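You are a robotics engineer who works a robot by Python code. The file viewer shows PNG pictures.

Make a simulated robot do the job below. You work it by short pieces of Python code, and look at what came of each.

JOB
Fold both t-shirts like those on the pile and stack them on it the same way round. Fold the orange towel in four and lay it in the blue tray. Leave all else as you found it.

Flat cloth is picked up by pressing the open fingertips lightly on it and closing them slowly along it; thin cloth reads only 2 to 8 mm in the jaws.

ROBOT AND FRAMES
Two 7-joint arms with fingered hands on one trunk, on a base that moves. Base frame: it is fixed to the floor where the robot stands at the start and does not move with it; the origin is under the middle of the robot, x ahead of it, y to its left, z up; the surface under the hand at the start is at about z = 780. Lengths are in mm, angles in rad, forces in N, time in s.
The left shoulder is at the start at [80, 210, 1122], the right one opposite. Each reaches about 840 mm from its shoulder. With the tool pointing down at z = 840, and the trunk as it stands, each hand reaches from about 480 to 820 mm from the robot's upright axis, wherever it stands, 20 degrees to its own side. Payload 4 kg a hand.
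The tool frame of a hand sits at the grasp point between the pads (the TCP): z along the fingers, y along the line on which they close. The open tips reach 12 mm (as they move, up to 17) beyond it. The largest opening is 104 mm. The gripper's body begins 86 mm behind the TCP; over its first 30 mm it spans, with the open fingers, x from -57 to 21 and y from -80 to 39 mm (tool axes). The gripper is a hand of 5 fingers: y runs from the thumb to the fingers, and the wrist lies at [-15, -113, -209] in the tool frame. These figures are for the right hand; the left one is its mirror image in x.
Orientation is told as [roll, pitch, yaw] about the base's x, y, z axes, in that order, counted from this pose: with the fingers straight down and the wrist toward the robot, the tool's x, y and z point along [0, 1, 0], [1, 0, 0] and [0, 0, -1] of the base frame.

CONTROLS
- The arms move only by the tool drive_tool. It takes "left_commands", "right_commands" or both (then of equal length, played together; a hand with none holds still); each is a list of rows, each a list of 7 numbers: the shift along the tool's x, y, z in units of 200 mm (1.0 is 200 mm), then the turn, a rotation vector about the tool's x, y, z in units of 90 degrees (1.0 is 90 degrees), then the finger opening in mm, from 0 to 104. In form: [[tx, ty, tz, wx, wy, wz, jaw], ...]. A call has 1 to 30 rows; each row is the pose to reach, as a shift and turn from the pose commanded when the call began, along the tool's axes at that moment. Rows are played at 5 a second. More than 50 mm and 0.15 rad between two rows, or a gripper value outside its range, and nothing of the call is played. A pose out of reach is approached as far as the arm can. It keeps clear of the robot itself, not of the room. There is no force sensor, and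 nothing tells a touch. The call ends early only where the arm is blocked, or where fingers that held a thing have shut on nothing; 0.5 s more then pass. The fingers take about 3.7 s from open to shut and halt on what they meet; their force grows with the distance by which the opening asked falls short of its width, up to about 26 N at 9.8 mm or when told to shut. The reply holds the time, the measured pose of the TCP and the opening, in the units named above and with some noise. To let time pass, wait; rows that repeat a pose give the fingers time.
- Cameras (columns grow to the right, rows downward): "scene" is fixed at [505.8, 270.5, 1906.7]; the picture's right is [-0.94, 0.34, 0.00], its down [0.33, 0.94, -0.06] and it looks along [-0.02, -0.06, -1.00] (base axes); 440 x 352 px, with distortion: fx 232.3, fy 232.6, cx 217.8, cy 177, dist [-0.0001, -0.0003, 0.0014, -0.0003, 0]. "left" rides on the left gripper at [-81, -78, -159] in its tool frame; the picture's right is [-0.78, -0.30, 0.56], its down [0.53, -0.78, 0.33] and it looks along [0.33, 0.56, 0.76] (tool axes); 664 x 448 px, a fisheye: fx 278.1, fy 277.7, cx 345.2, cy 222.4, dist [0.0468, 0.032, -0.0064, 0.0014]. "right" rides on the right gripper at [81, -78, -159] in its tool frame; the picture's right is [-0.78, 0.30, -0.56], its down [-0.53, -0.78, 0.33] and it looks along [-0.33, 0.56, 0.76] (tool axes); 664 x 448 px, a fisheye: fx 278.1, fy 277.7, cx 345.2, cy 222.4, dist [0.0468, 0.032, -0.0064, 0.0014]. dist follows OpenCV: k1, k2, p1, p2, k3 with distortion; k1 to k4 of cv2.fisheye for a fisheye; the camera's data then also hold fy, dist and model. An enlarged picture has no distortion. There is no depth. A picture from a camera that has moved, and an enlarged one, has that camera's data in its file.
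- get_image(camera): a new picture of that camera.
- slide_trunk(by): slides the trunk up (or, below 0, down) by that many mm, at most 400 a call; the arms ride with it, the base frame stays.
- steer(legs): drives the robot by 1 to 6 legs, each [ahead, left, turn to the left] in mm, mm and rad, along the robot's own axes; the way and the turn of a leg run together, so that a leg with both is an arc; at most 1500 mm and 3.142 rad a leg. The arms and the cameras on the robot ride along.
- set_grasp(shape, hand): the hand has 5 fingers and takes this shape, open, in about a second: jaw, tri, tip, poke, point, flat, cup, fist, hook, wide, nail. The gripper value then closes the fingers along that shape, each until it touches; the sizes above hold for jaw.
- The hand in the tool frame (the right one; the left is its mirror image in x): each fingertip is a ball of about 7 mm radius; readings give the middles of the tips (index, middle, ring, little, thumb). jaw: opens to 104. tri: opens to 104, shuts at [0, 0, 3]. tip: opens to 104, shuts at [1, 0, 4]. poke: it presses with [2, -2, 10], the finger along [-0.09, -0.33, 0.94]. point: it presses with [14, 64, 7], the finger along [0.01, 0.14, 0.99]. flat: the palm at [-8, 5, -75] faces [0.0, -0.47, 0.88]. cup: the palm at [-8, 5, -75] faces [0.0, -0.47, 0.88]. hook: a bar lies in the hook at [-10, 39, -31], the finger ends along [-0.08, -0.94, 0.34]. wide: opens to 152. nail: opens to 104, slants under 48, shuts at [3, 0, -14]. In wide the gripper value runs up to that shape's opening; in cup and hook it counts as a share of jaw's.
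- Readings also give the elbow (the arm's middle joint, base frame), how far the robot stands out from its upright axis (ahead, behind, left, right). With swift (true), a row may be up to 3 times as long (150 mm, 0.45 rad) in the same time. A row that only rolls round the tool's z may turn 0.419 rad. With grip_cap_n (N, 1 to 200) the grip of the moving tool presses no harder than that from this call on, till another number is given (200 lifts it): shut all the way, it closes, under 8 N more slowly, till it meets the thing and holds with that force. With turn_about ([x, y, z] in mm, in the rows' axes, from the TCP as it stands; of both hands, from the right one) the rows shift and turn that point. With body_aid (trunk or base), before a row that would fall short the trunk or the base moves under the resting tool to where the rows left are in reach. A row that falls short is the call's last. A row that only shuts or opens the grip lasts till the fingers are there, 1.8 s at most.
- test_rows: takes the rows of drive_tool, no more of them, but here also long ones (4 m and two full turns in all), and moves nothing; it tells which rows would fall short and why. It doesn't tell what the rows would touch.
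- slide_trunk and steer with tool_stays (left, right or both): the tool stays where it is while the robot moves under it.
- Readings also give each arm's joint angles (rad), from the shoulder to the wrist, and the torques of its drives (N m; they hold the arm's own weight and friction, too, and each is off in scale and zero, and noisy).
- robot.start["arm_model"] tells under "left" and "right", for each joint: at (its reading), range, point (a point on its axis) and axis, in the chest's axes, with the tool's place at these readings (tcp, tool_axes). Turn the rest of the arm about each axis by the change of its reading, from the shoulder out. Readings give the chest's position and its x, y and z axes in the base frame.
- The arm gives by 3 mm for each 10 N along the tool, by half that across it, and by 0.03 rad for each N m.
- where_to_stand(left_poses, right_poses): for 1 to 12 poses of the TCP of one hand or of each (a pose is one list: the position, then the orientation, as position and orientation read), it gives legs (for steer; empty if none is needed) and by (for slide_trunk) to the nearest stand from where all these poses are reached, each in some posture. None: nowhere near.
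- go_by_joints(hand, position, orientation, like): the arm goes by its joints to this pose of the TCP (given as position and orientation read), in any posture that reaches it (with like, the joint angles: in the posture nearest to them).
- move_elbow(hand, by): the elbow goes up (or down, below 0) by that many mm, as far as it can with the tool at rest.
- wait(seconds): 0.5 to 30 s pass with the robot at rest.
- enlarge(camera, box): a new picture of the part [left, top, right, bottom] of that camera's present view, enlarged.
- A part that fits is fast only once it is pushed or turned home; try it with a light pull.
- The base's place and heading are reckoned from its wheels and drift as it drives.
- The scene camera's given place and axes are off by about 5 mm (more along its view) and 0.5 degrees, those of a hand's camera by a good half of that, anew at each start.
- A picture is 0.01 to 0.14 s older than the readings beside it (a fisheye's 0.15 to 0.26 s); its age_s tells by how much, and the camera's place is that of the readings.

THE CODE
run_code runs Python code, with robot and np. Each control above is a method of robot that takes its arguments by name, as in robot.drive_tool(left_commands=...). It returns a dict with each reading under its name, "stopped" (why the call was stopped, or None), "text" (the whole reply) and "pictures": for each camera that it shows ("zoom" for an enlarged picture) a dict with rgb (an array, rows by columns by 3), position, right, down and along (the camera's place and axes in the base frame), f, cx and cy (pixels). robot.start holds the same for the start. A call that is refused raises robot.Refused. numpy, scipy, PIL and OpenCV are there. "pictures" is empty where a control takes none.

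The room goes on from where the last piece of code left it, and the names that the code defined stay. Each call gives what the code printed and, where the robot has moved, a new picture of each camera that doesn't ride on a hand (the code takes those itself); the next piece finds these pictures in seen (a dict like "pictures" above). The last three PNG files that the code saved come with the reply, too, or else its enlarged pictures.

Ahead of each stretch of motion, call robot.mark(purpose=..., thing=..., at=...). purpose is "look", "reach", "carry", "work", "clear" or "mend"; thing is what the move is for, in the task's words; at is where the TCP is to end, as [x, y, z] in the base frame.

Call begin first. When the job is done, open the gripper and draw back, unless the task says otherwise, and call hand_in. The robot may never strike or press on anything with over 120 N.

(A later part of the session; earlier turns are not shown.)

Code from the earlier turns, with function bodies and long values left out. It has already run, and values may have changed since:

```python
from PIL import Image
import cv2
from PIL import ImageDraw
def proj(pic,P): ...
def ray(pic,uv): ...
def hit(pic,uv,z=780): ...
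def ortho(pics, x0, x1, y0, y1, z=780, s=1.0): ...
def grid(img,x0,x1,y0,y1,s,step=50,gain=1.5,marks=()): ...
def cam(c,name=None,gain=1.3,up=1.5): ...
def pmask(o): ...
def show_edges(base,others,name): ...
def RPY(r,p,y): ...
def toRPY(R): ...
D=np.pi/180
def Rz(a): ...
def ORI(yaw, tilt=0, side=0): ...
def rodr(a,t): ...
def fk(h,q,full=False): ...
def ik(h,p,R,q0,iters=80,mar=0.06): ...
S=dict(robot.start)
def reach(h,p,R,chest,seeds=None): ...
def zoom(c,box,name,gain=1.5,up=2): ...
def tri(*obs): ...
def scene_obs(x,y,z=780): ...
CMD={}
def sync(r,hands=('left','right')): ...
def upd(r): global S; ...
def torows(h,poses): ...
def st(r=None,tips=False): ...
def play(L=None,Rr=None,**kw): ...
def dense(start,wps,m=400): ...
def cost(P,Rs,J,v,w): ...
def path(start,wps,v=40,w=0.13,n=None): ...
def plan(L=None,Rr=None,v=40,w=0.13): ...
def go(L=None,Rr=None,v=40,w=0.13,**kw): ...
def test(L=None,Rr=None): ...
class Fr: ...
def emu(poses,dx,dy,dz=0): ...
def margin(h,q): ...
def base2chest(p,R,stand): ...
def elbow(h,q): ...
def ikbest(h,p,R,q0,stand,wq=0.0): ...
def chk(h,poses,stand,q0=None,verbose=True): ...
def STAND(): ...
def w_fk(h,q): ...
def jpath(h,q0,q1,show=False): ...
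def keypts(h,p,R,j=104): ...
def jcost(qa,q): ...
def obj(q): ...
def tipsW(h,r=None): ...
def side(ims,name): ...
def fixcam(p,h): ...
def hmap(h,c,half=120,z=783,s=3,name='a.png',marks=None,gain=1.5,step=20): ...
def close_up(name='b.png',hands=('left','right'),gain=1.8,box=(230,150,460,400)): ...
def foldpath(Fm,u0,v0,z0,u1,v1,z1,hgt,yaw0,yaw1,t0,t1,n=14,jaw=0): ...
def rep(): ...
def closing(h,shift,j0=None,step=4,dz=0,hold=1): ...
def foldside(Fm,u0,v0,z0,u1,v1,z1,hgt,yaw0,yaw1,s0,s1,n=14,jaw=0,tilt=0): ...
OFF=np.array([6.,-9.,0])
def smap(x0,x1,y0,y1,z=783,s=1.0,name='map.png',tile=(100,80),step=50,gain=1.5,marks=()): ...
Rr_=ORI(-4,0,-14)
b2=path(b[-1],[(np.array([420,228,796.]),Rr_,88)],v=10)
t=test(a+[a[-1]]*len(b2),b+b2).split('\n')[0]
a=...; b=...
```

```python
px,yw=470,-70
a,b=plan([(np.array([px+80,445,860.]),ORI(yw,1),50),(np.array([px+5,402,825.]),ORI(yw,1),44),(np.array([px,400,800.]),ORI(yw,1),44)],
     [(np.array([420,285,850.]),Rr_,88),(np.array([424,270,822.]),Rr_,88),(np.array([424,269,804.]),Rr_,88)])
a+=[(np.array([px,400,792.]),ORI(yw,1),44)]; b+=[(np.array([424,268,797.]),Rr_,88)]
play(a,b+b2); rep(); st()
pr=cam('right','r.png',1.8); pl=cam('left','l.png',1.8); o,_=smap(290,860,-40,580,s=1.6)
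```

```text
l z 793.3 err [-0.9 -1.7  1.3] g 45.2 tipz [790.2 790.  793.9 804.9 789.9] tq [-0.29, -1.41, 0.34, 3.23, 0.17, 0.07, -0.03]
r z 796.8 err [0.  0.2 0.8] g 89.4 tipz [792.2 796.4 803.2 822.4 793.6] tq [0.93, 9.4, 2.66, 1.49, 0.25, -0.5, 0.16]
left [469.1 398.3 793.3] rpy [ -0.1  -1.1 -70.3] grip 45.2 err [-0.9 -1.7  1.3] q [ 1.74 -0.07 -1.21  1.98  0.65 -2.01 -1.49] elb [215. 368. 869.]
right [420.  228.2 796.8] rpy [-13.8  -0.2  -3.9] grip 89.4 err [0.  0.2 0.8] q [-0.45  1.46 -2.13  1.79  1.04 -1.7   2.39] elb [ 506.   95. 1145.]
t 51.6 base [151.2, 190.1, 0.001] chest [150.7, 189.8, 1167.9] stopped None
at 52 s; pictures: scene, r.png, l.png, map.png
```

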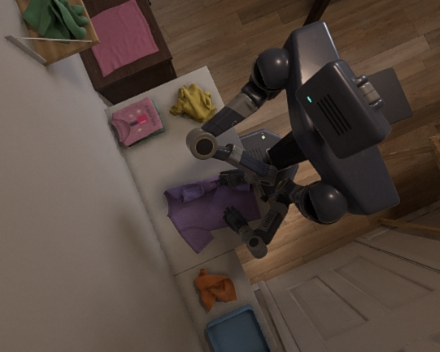

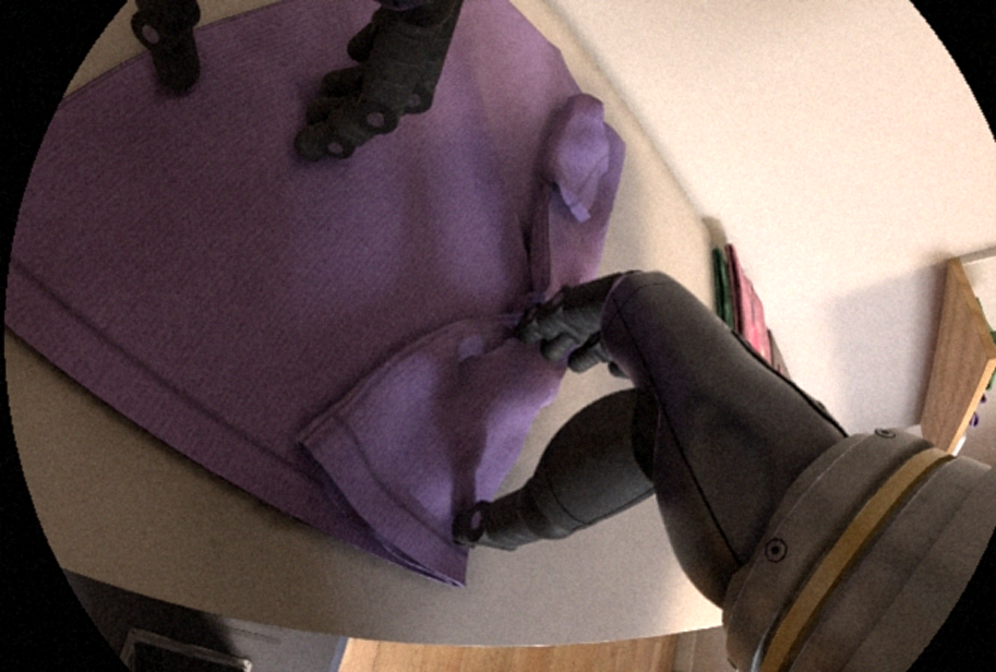

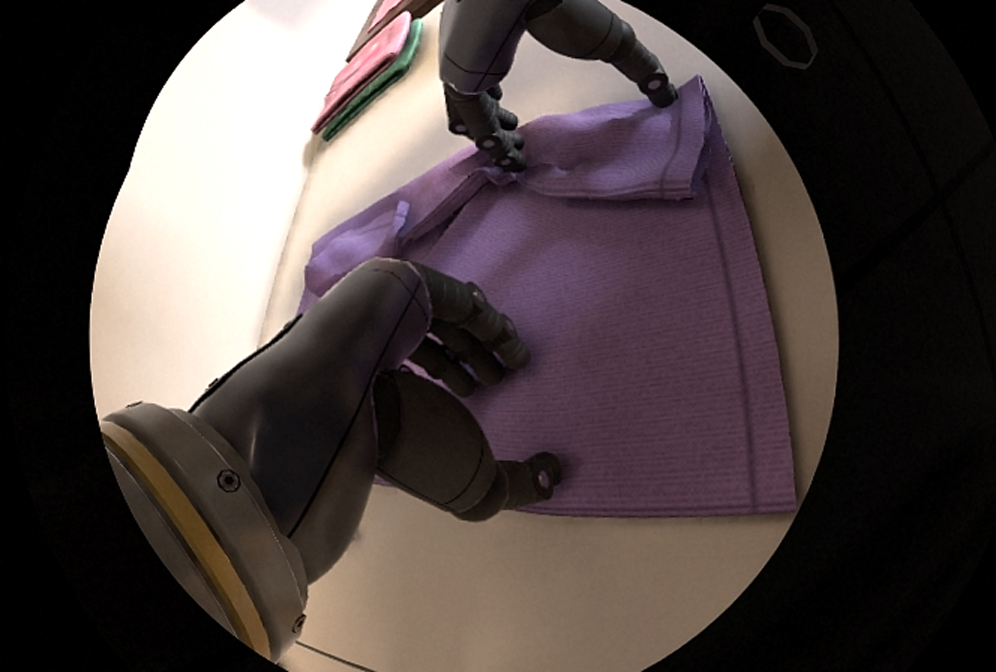

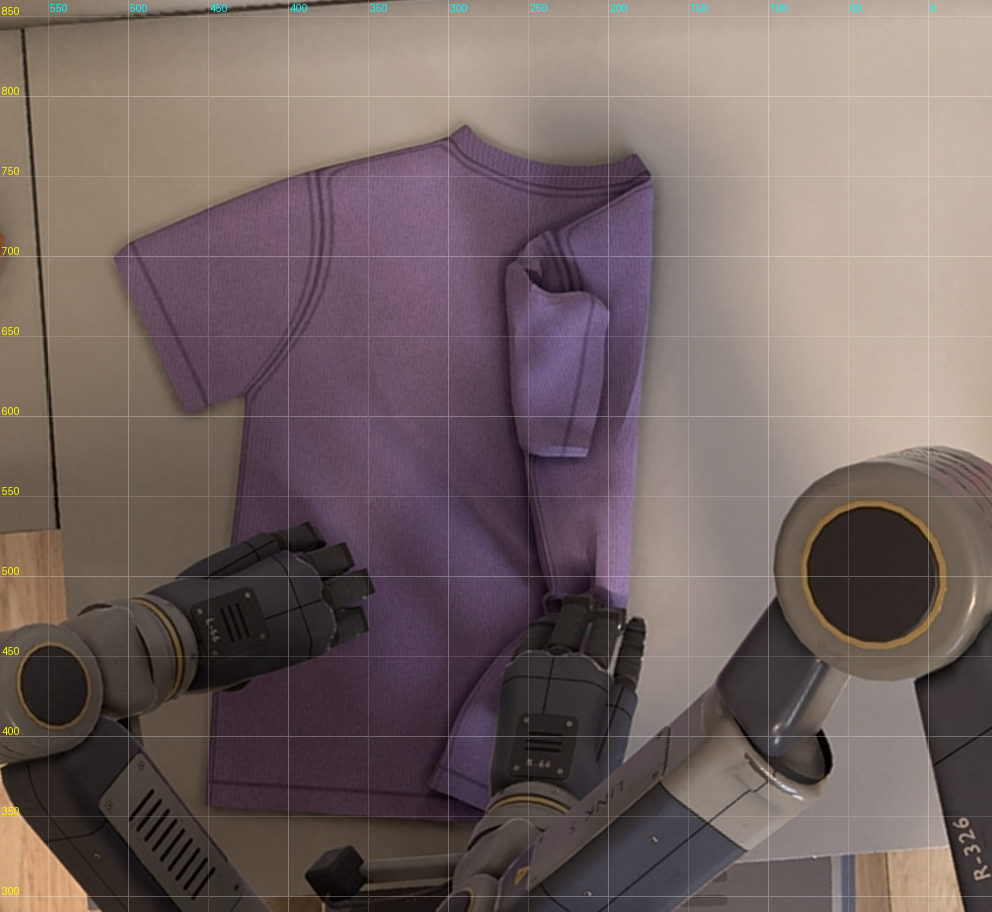

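```python
robot.mark(purpose='mend',thing='purple t-shirt',at=[394,232,797])
b=path(CMD['right'],[(np.array([418,230,822.]),Rr_,80),(np.array([406,262,826.]),Rr_,48),(np.array([403,270,804.]),Rr_,42)],v=25)
b+=[(np.array([403,270,797.]),Rr_,42)]
b+=path(b[-1],[(np.array([392,234,796.5]),Rr_,42)],v=10)
b+=path(b[-1],[(np.array([392,232,815.]),Rr_,42),(np.array([400,240,860.]),ORI(10,0,-5),50)],v=25)
t=test(None,b).split('\n')[0]; print(t)
if t.startswith('every'):
    play(None,b); st()
    pr=cam('right','r.png',1.8); pl=cam('left','l.png',1.8); o,_=smap(290,860,-40,580,s=1.6)
```

```text
every row is in reach
left [469.  398.3 793.2] rpy [ -0.1  -1.1 -70.3] grip 45.0 err [-1.  -1.7  1.2] q [ 1.74 -0.07 -1.21  1.99  0.66 -2.01 -1.48] elb [215. 368. 869.]
right [400.  239.4 860.2] rpy [-5.2  0.2 10.2] grip 47.8 err [ 0.  -0.6  0.2] q [-0.37  1.63 -2.04  2.08  0.97 -1.65  2.35] elb [ 515.   70. 1193.]
t 55.4 base [151.2, 190.1, 0.001] chest [150.8, 189.6, 1167.3] stopped None
at 55 s; pictures: scene, r.png, l.png, map.png
```

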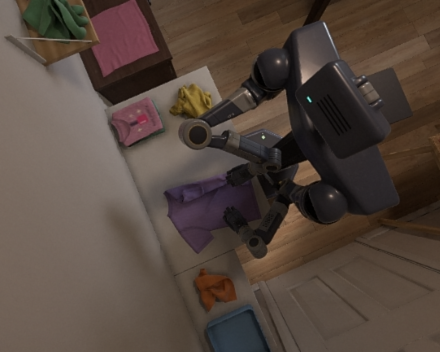

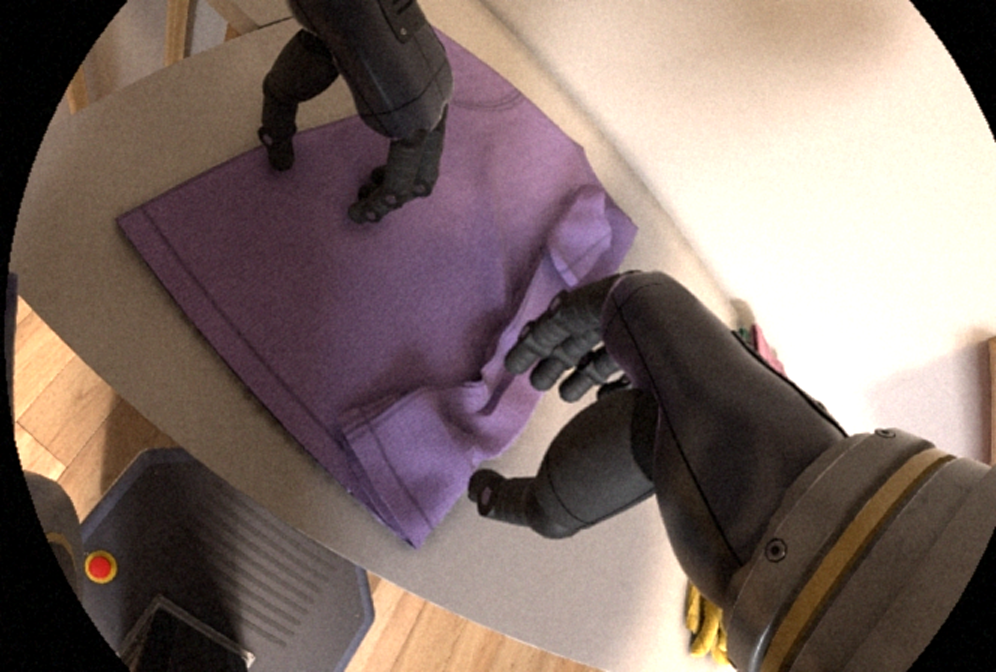

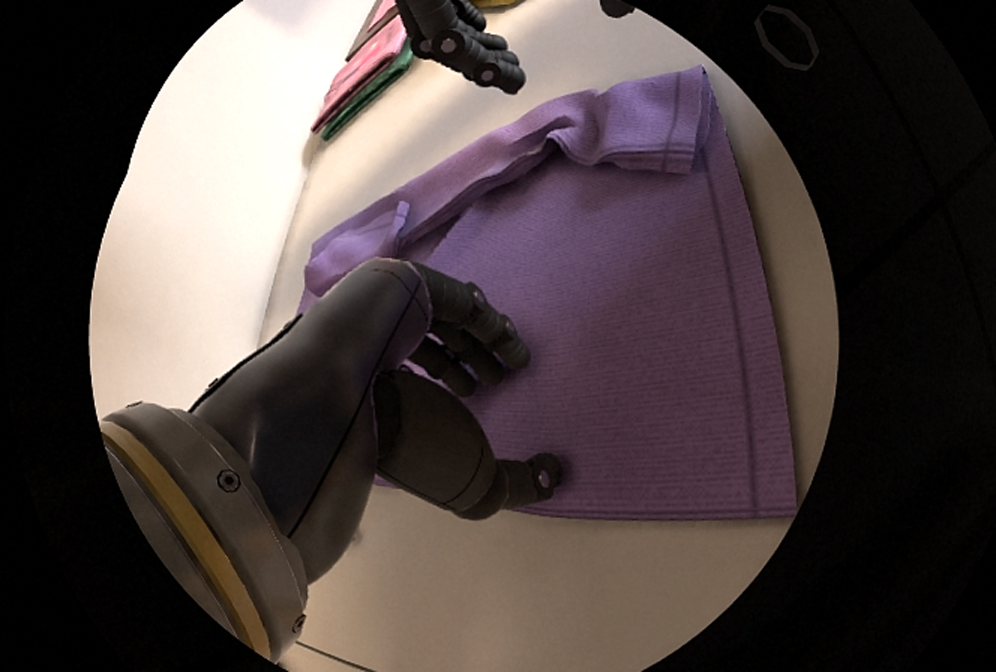

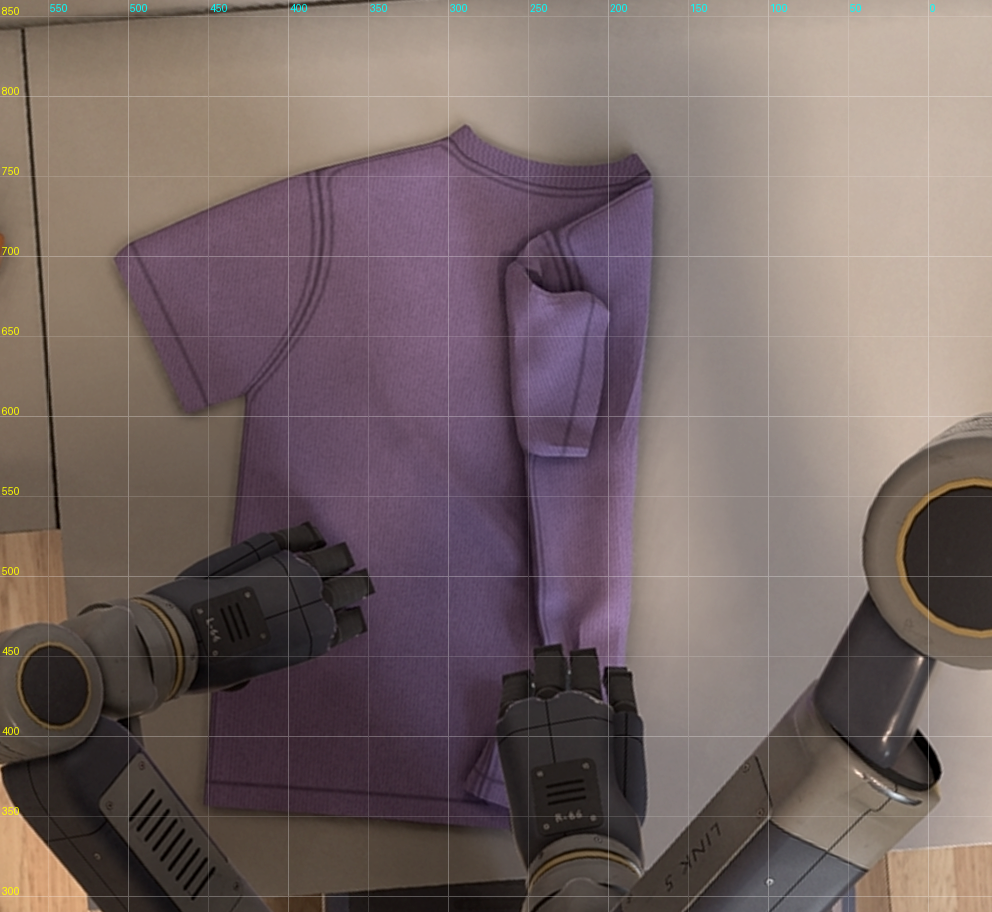

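```python
robot.mark(purpose='mend',thing='purple t-shirt',at=[700,178,797])
YL=-67; PL=np.array([705,462,791.]); Rs_=ORI(15,0,-10)
a,b=plan([(np.array([480,402,825.]),ORI(-70,1),46),(np.array([620,445,850.]),ORI(-68,1),54),(PL+[-4,0,30],ORI(YL,1),56),(PL+[0,0,8],ORI(YL,1),56)],
     [(np.array([600,215,870.]),Rs_,20),(np.array([698,208,835.]),Rs_,16),(np.array([701,207,806.]),Rs_,16)])
a+=[(PL,ORI(YL,1),56)]; b+=[(np.array([701,207,797.]),Rs_,16)]
b2=path(b[-1],[(np.array([699,176,796.]),Rs_,16)],v=9)
b2+=path(b2[-1],[(np.array([697,176,820.]),Rs_,20),(np.array([600,230,880.]),ORI(50,1),40)])
t=test(a+[a[-1]]*len(b2),b+b2).split('\n')[0]; print(t)
if t.startswith('every'):
    play(a,b+b2); rep(); st()
    pr=cam('right','r.png',1.8); pl=cam('left','l.png',1.8); o,_=smap(290,860,-40,580,s=1.6)
```

```text
every row is in reach
l z 793.1 err [-0.1 -0.9  2.1] g 55.6 tipz [789.1 789.9 793.4 805.1 789.7] tq [-0.55, 10.26, 2.1, 3.02, 0.23, 0.19, -0.02]
r z 880.0 err [-0.8 -0.4  0. ] g 39.5 tipz [875.8 877.3 880.9 892.7 877. ] tq [0.62, 11.69, 4.78, -0.93, -0.37, 0.62, 0.18]
left [704.9 461.1 793.1] rpy [  0.   -0.7 -66.9] grip 55.6 err [-0.1 -0.9  2.1] q [ 0.79  0.87 -0.9   1.02  1.27 -1.42 -1.25] elb [373. 568. 965.]
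right [599.2 229.6 880. ] rpy [-0.1 -1.1 49.9] grip 39.5 err [-0.8 -0.4  0. ] q [ 0.31  1.8  -2.08  1.78  1.07 -0.52  0.98] elb [ 501. -126. 1243.]
t 59.9 base [151.2, 190.1, 0.001] chest [151.3, 189.4, 1166.7] stopped None
at 60 s; pictures: scene, r.png, l.png, map.png
```

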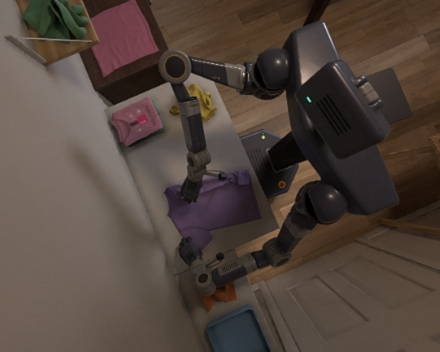

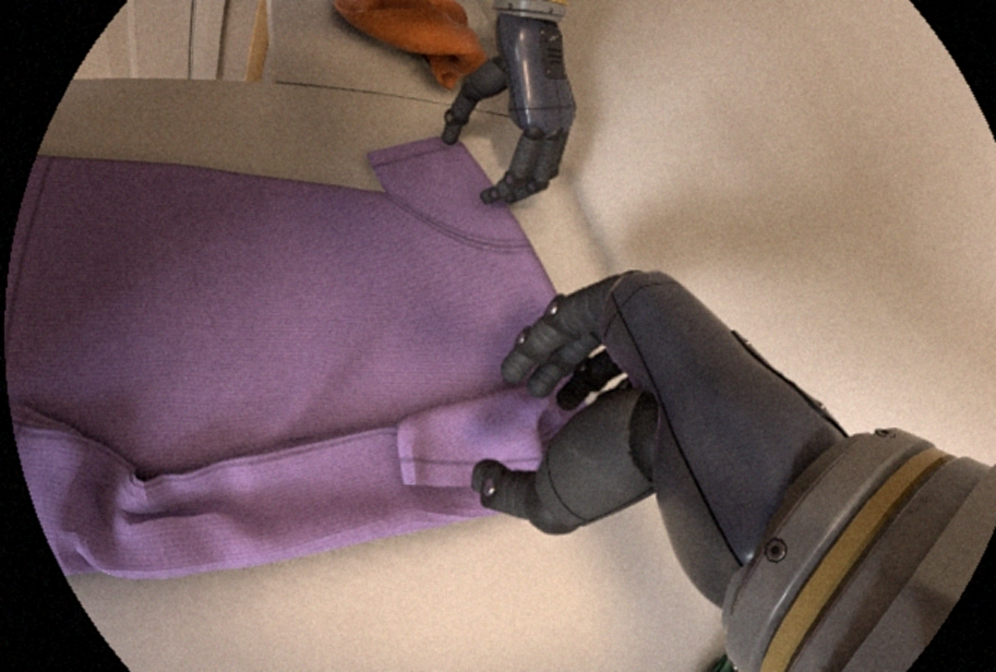

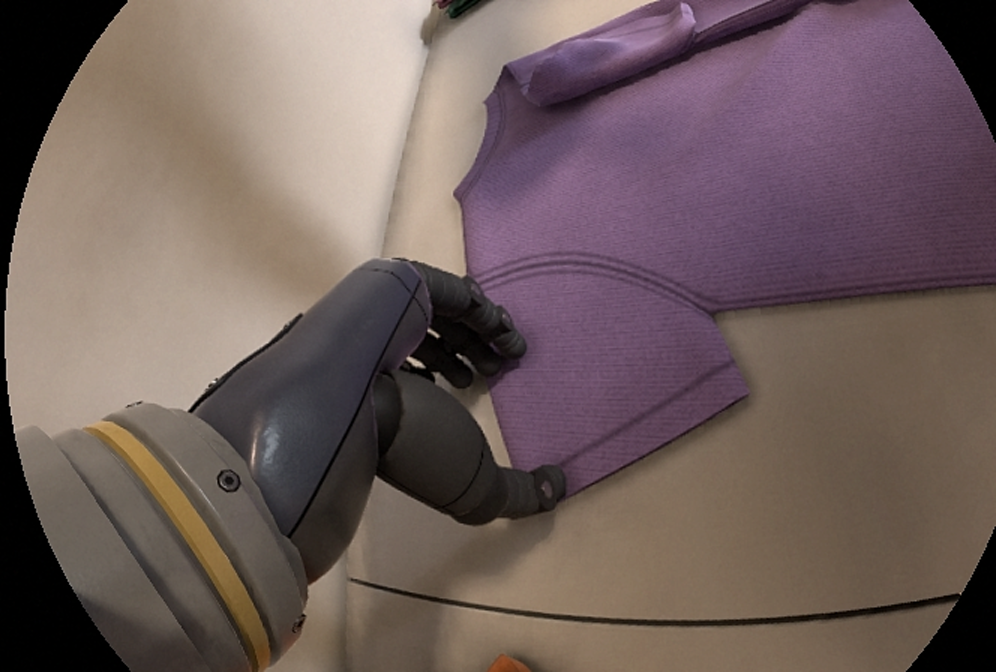

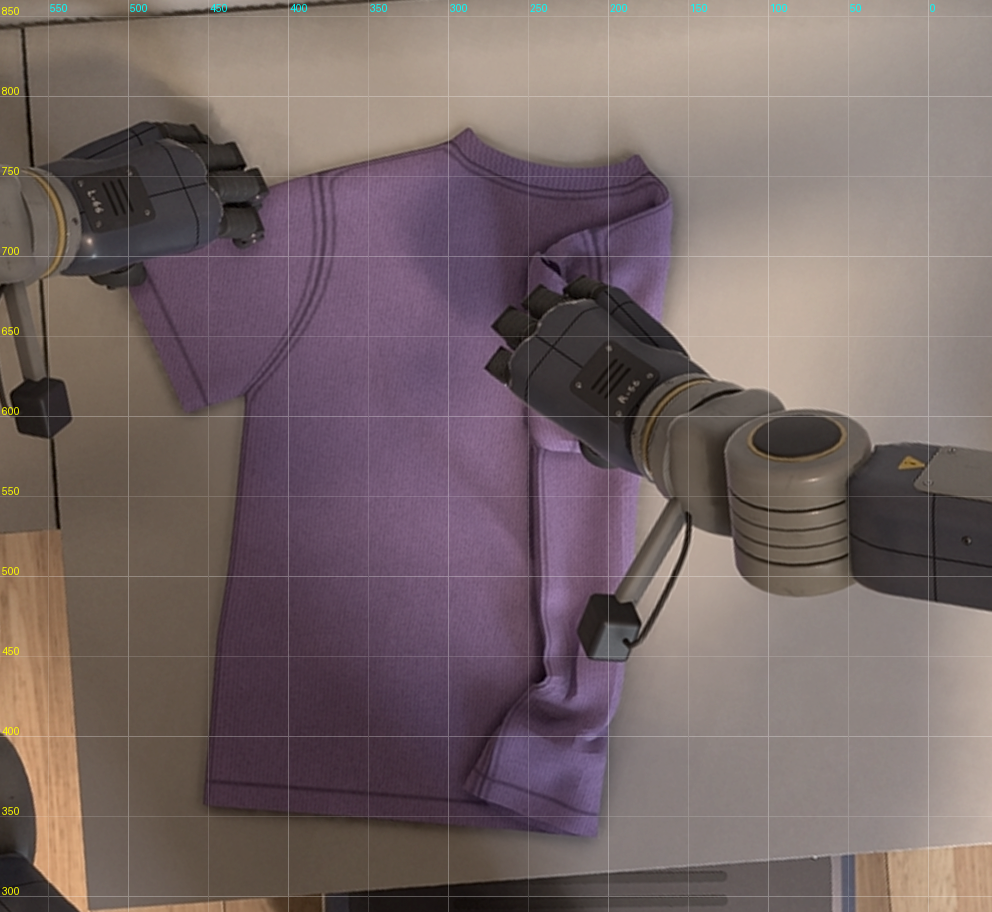

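```python
F=Fr((341,287),-5.6)
robot.mark(purpose='work',thing='purple t-shirt',at=F.P(357,130,858).round().tolist())
dl=np.array([np.cos(YL*D),np.sin(YL*D),0])
a=closing('left',dl*24)
print(F.uv(a[-1][0]))
a+=path(a[-1],[(F.P(357,180,818),ORI(-72,-3),0),(F.P(357,158,845),ORI(-79,-8),0),(F.P(357,130,860),ORI(-87,-13),0)],v=16)
b=path(CMD['right'],[(F.P(150,60,890),ORI(80,-4),64),(F.P(110,130,860),ORI(84,-6),70)],n=len(a))
t=test(a,b).split('\n')[0]; print(t)
if t.startswith('every'):
    play(a,b); rep(); st()
    pr=cam('right','r.png',1.8); pl=cam('left','l.png',1.8); o,_=smap(290,860,-40,580,s=1.6)
```

```text
[356.7 188.6]
every row is in reach
l z 860.4 err [-0.4 -0.4  0.4] g 7.0 tipz [855.4 855.3 859.1 871.1 859.9] tq [-0.35, 12.8, 3.72, 3.06, 0.48, 0.3, 0.0]
r z 859.4 err [-0.6 -0.2 -0.6] g 68.4 tipz [851.2 851.1 854.4 866.4 860.4] tq [1.38, 13.54, 5.11, -0.58, -0.25, 0.8, 0.17]
left [708.6 381.1 860.4] rpy [  0.2  12.8 -86.7] grip 7.0 err [-0.4 -0.4  0.4] q [ 0.53  1.08 -0.97  1.07  1.23 -1.62 -1.16] elb [ 443.  545. 1015.]
right [462.6 405.4 859.4] rpy [ 0.1  6.2 84.1] grip 68.4 err [-0.6 -0.2 -0.6] q [-0.3   1.71 -2.05  1.47  1.57 -0.59  0.37] elb [ 517.   50. 1217.]
t 65.0 base [151.2, 190.1, 0.001] chest [152.4, 190.2, 1166.4] stopped None
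at 65 s; pictures: scene, r.png, l.png, map.png
```

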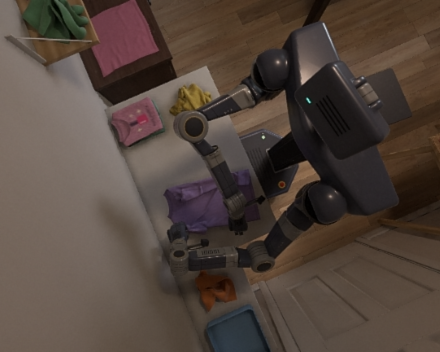

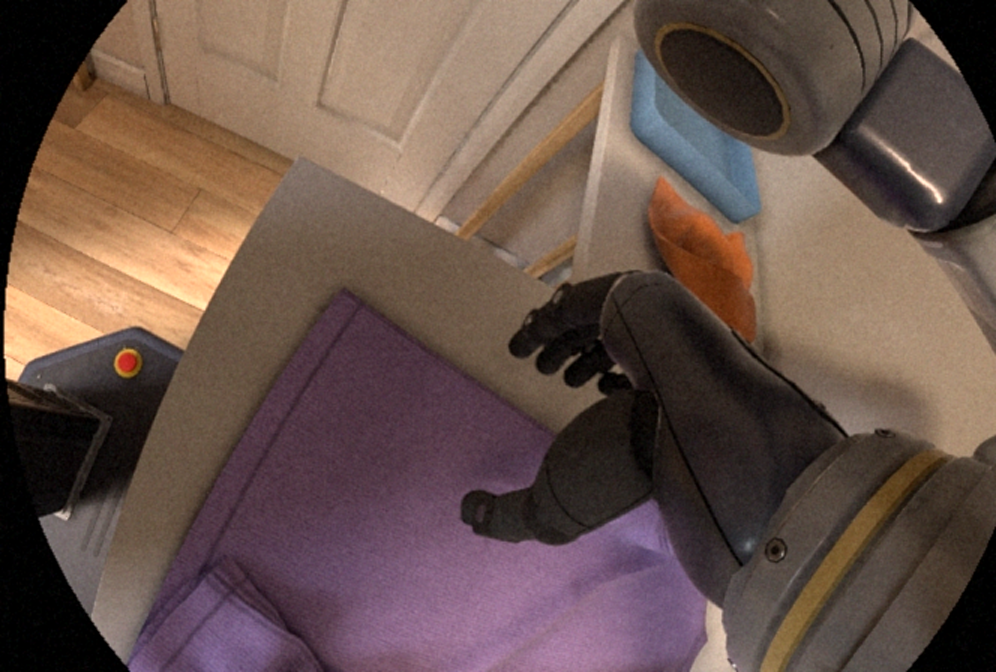

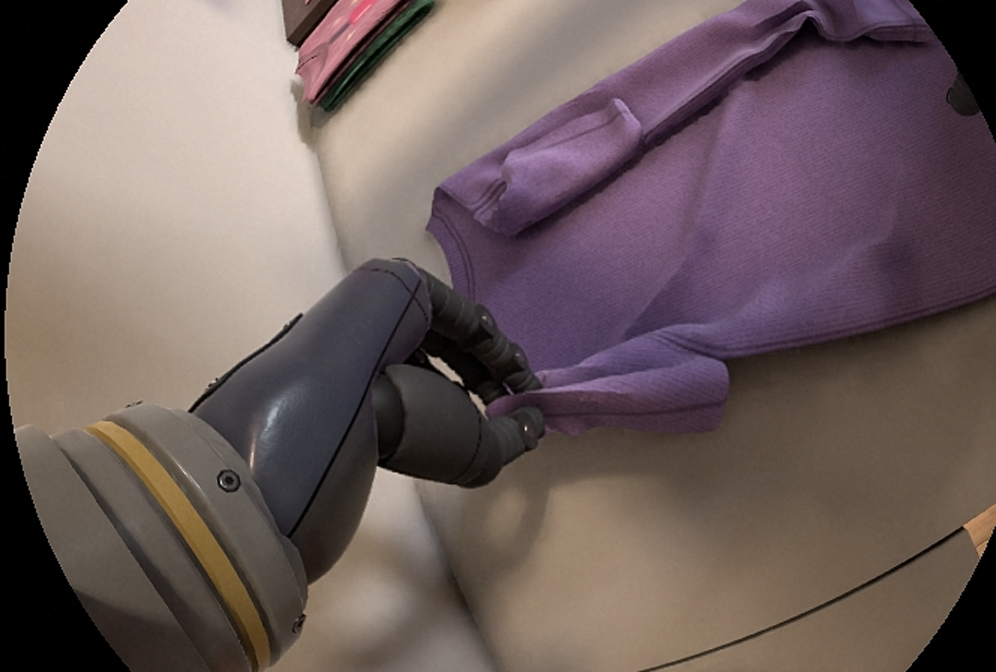

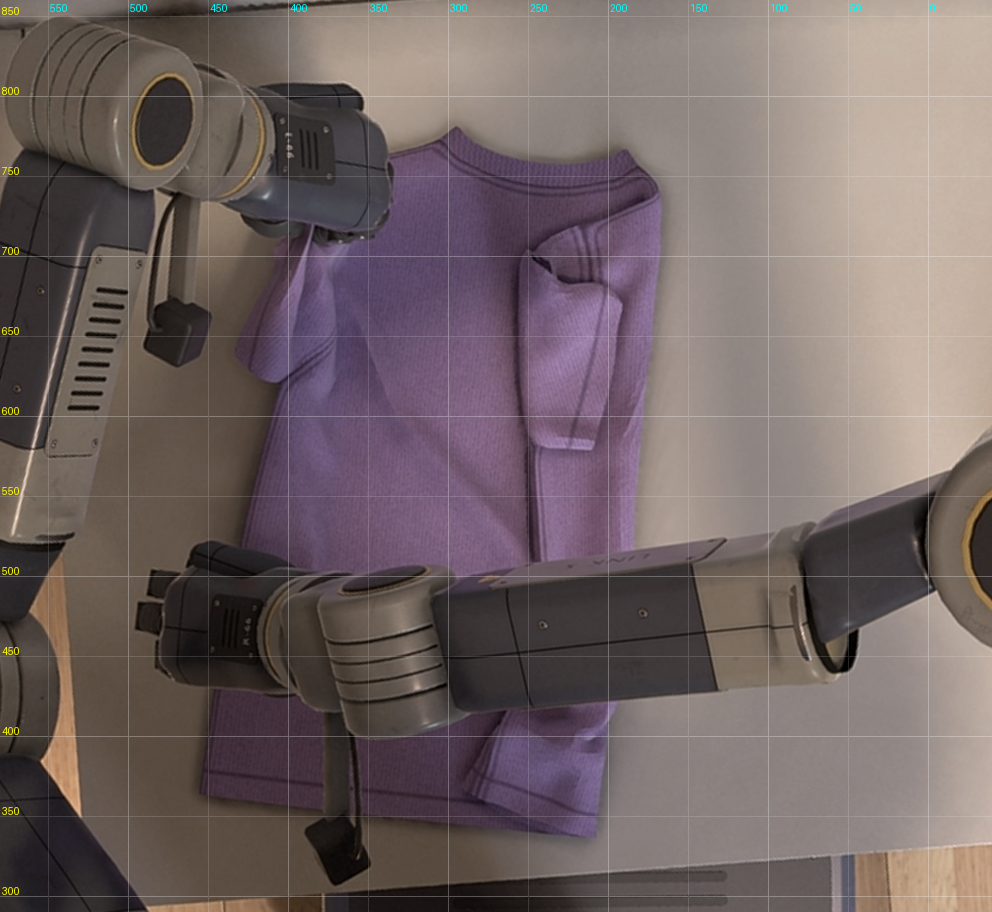

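```python
SP=dict(robot.start['pictures']['scene'])
def sray(x,y,z=783):
    o=np.array(SP['position'])+OFF; d=np.array([x,y,z])-o; return o,d/np.linalg.norm(d)
def heights(pic,pts,name,zs=(783,793,803,813,823,843),up=1.5,gain=1.7):
    im=Image.fromarray(cv2.resize((pic['rgb']*gain).clip(0,255).astype(np.uint8),None,fx=up,fy=up,interpolation=cv2.INTER_CUBIC)); d=ImageDraw.Draw(im)
    for x,y in pts:
        o,dd=sray(x,y)
        for k,z in enumerate(zs):
            u,v=proj(pic,o+dd*(z-o[2])/dd[2])*up; d.ellipse([u-2,v-2,u+2,v+2],fill=[(255,0,0),(255,160,0),(255,255,0),(0,255,0),(0,255,255),(255,255,255)][k%6])
        d.text((u+4,v),str(x),fill=(255,255,255))
    im.save(name)
zL=fixcam(robot.enlarge(camera='left',box=[420,110,664,320])['pictures']['zoom'],'left')
heights(zL,[(617,407),(590,413),(560,420),(525,428),(480,437)],'a.png')
```

```text
at 65 s; pictures: a.png
```

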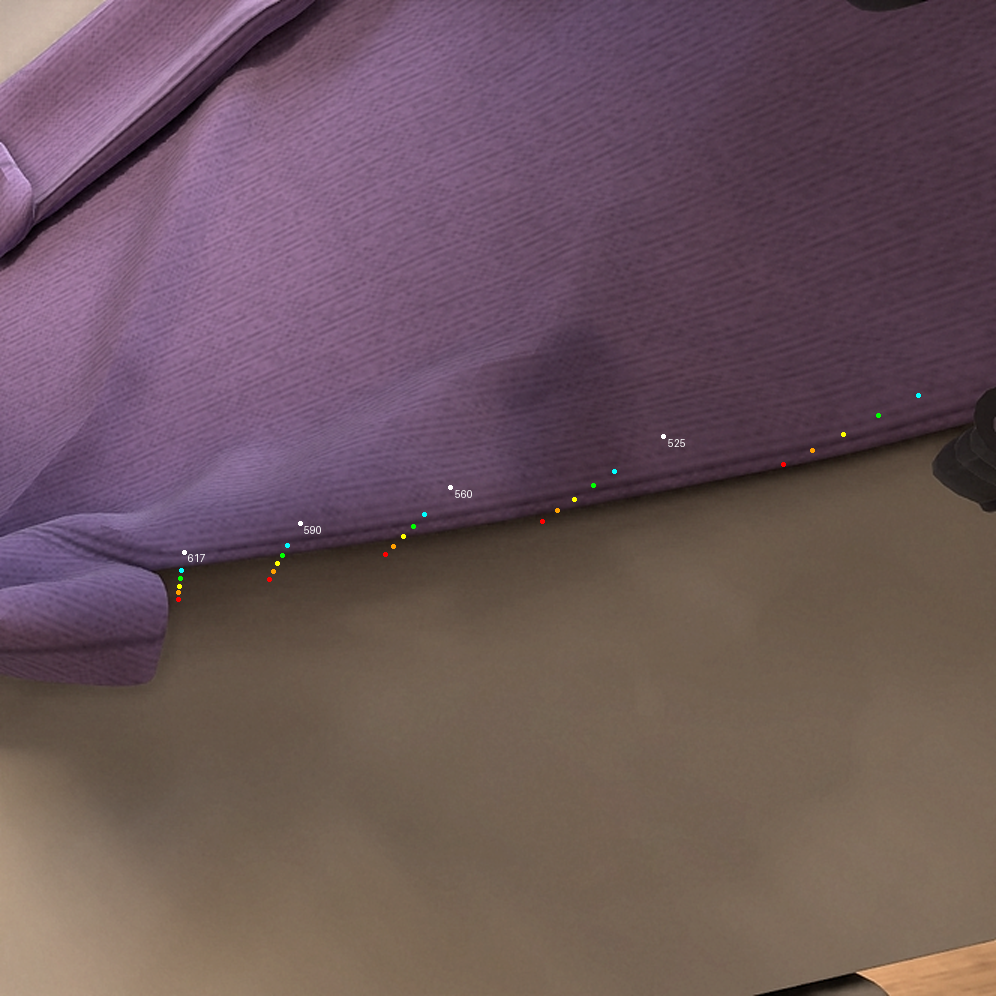

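```python
def at_finger(h,pt,R,j,which='index'):
    sx=1 if h=='right' else -1
    loc=np.array([6*sx,j/2+7.5,4.]) if which=='index' else np.array([0,-j/2-7.5,2.8])
    return (np.array(pt,float)-R@loc,R,j)
Rk=ORI(81,-14)
robot.mark(purpose='reach',thing='purple t-shirt',at=[470,395,802])
b=path(CMD['right'],[at_finger('right',[545,452,840],Rk,64),at_finger('right',[562,448,800],Rk,64),at_finger('right',[562,436,790.5],Rk,58)],v=30)
b+=path(b[-1],[at_finger('right',[560,403,790.5],Rk,50)],v=12)
b+=path(b[-1],[at_finger('right',[480,418,790.5],Rk,50)],v=14)
t=test(None,b).split('\n')[0]; print(len(b),t)
if t.startswith('every'):
    play(None,b); rep()
    pr=cam('right','r.png',1.8); pl=cam('left','l.png',1.8)
```

```text
15 every row is in reach
l z 859.9 err [-0.6  0.3 -0.1] g 7.0 tipz [854.9 854.8 858.6 870.6 859.4] tq [-0.34, 12.87, 3.98, 2.99, 0.43, 0.31, -0.02]
r z 802.2 err [-0.4  0.2 -0. ] g 49.7 tipz [790.4 791.1 793.9 805.7 807.4] tq [0.9, 13.42, 5.11, -0.99, -0.16, 0.52, 0.13]
at 69 s; pictures: scene, r.png, l.png
```

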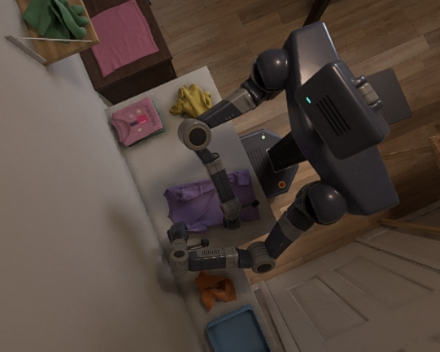

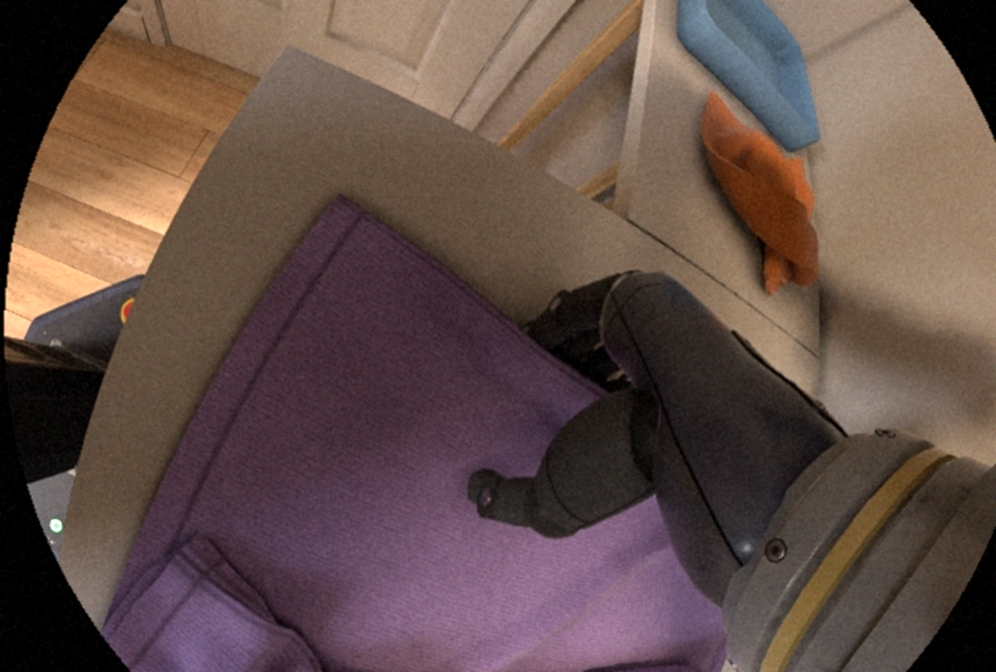

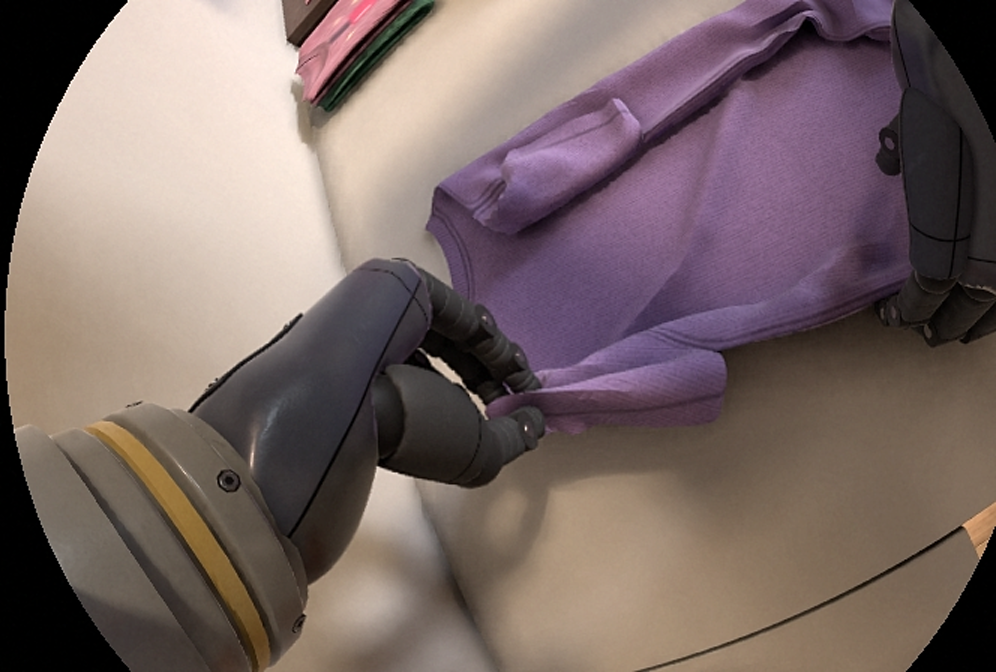

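```python
robot.mark(purpose='reach',thing='purple t-shirt',at=[383,397,802])
b=path(CMD['right'],[at_finger('right',[376,425,790.5],Rk,44)],v=15)
play(None,b); rep(); close_up('a.png',hands=('right',)); o,_=smap(290,860,-40,580,s=1.6)
```

```text
l z 860.1 err [-0.5  0.2  0.1] g 7.0 tipz [855.1 855.  858.8 870.8 859.6] tq [-0.6, 13.29, 3.75, 2.79, 0.48, 0.29, 0.0]
r z 801.1 err [-0.1 -0.  -0.4] g 42.9 tipz [790.5 790.1 794.2 805.1 805. ] tq [0.82, 12.53, 4.76, -0.65, -0.25, 0.49, 0.11]
at 70 s; pictures: scene, a.png, map.png
```

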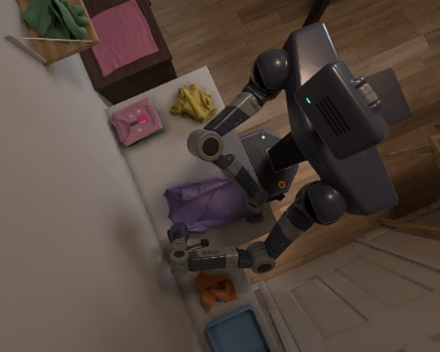

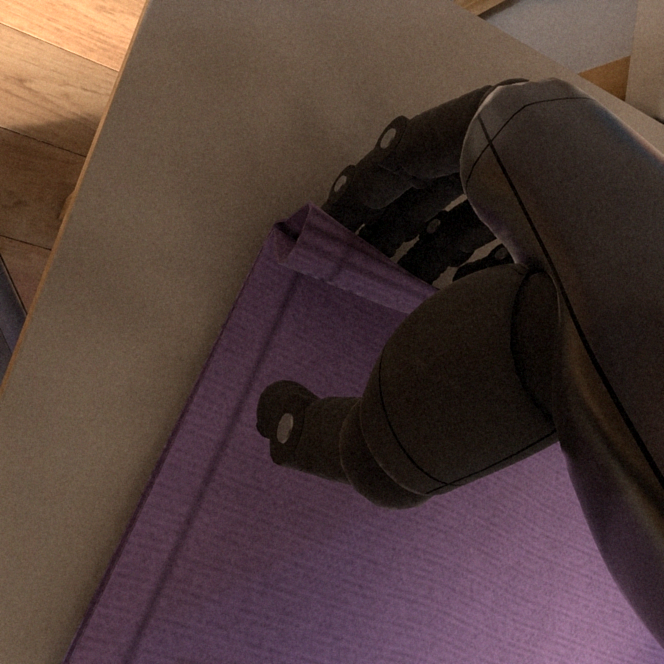

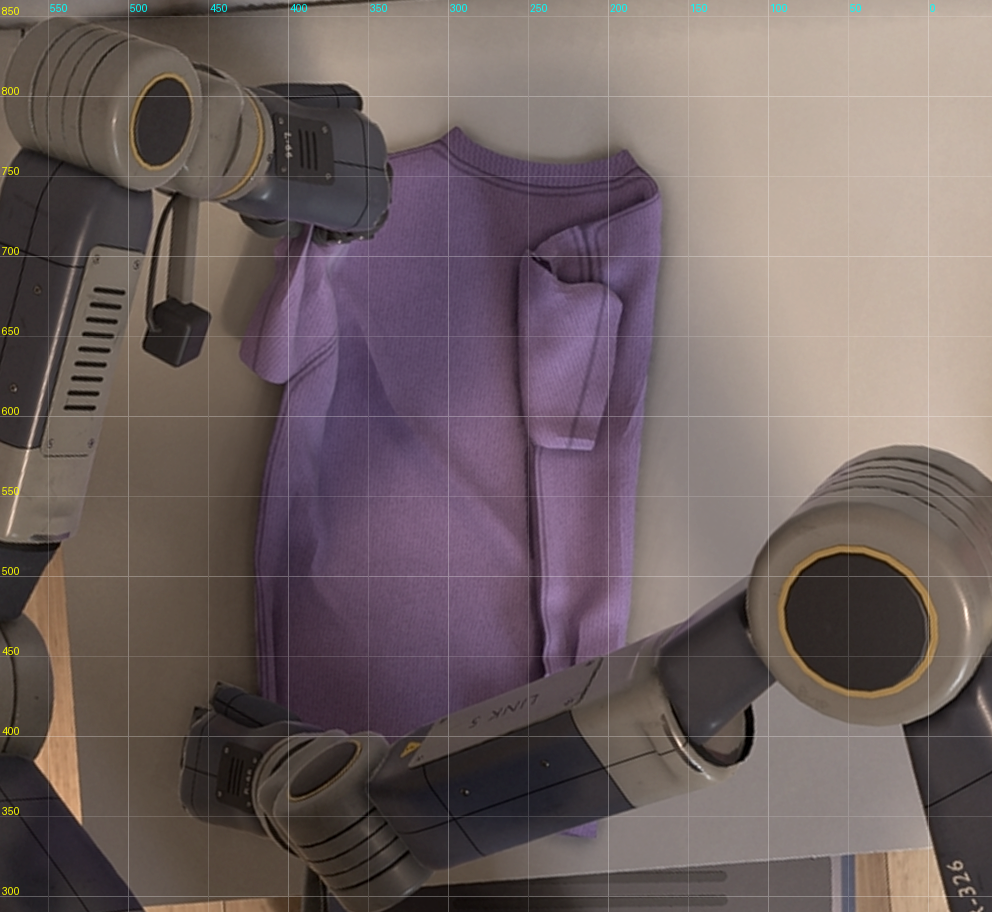

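```python
robot.mark(purpose='work',thing='purple t-shirt',at=F.P(18,50,807).round().tolist())
b=[at_finger('right',[376,425,790.8],ORI(82,-14+5*(1-j/44)),max(j,3)) for j in (38,32,26,20,14,8,3)]
b=[(p,R,j) for (p,R,_),j in zip(b,(38,32,26,20,14,8,0))]; b+=[b[-1]]*2
play(None,b); rep(); print(F.uv(CMD['right'][0]),S['right_fingertips'])
close_up('a.png',hands=('right',))
if S['right_grip_width']>1.0:
    u0=F.uv(CMD['right'][0])[0]
    a,b=plan([(F.P(357,112,861),ORI(-91,-16),0),(F.P(357,85,858),ORI(-97,-20),0),(F.P(356,45,842),ORI(-104,-26),0),(F.P(355,14,816),ORI(-110,-30),0)],
             [(F.P(u0-1,119,814),ORI(83,0),0),(F.P(u0-2,92,821),ORI(84,14),0),(F.P(u0-3,68,816),ORI(84,26),0),(F.P(u0-4,51,807),ORI(84,35),0)],v=11,w=0.08)
    t=test(a,b).split('\n')[0]; print(len(a),t)
    if t.startswith('every'):
        play(a,b); rep(); pr=cam('right','r.png',1.8); o,_=smap(290,860,-40,580,s=1.6)
```

```text
l z 860.0 err [-0.4  0.2  0. ] g 7.0 tipz [855.  854.9 858.7 870.7 859.5] tq [-0.25, 13.23, 3.77, 3.09, 0.46, 0.27, 0.0]
r z 796.0 err [ 0.  -0.8 -0.2] g 0.0 tipz [792.1 791.1 795.6 807.6 794. ] tq [1.06, 13.29, 4.7, -0.34, -0.32, 0.48, 0.14]
[ 27.  132.3] [[6.3, 3.6, 3.3], [-10.6, 2.6, 4.5], [-27.4, 0.5, 0.3], [-42.6, 1.8, -12.1], [-0.6, -10.5, 3.8]]
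at 73 s; pictures: scene, a.png
```

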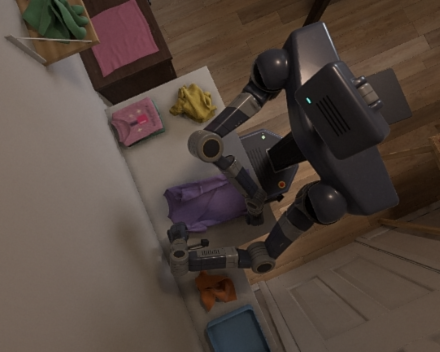

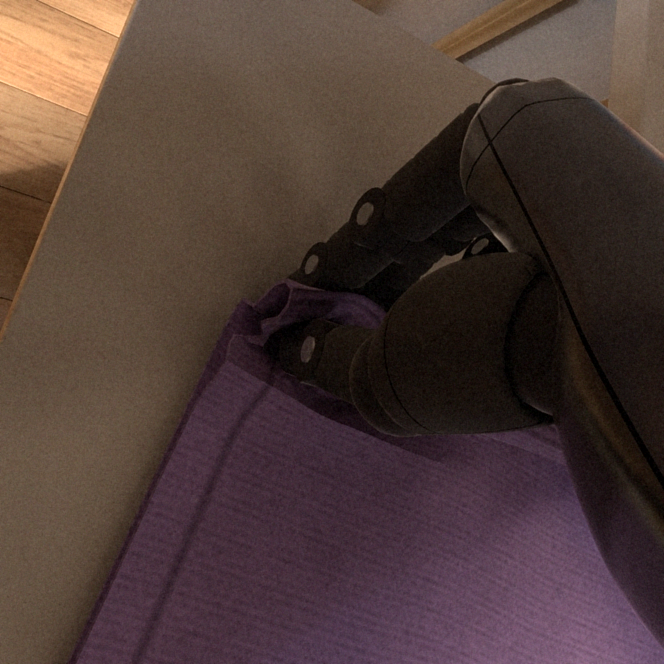

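```python
u0=27
a,b=plan([(F.P(357,112,861),ORI(-91,-16),0),(F.P(357,85,858),ORI(-97,-20),0),(F.P(356,45,842),ORI(-104,-26),0),(F.P(355,14,816),ORI(-110,-30),0)],
         [(F.P(u0-1,119,814),ORI(83,0),0),(F.P(u0-3,92,821),ORI(84,14),0),(F.P(u0-5,68,816),ORI(84,26),0),(F.P(u0-6,51,807),ORI(84,35),0)],v=11,w=0.08)
t=test(a,b).split('\n')[0]; print(len(a),t)
if t.startswith('every'):
    play(a,b); rep(); pr=cam('right','r.png',1.8); pl=cam('left','l.png',1.8); o,_=smap(290,860,-40,580,s=1.6)
```

```text
12 every row is in reach
l z 816.6 err [-1.3 -0.8  0.6] g 6.8 tipz [809.2 809.6 813.8 823.6 818.4] tq [-0.34, 13.78, 3.67, 2.41, 0.09, 0.11, 0.0]
r z 807.4 err [-0.4 -0.7  0.4] g 0.0 tipz [805.5 805.9 807.4 818.3 798.7] tq [0.6, 4.52, 3.68, 6.68, -0.26, 0.38, 0.17]
at 77 s; pictures: scene, r.png, l.png, map.png
```

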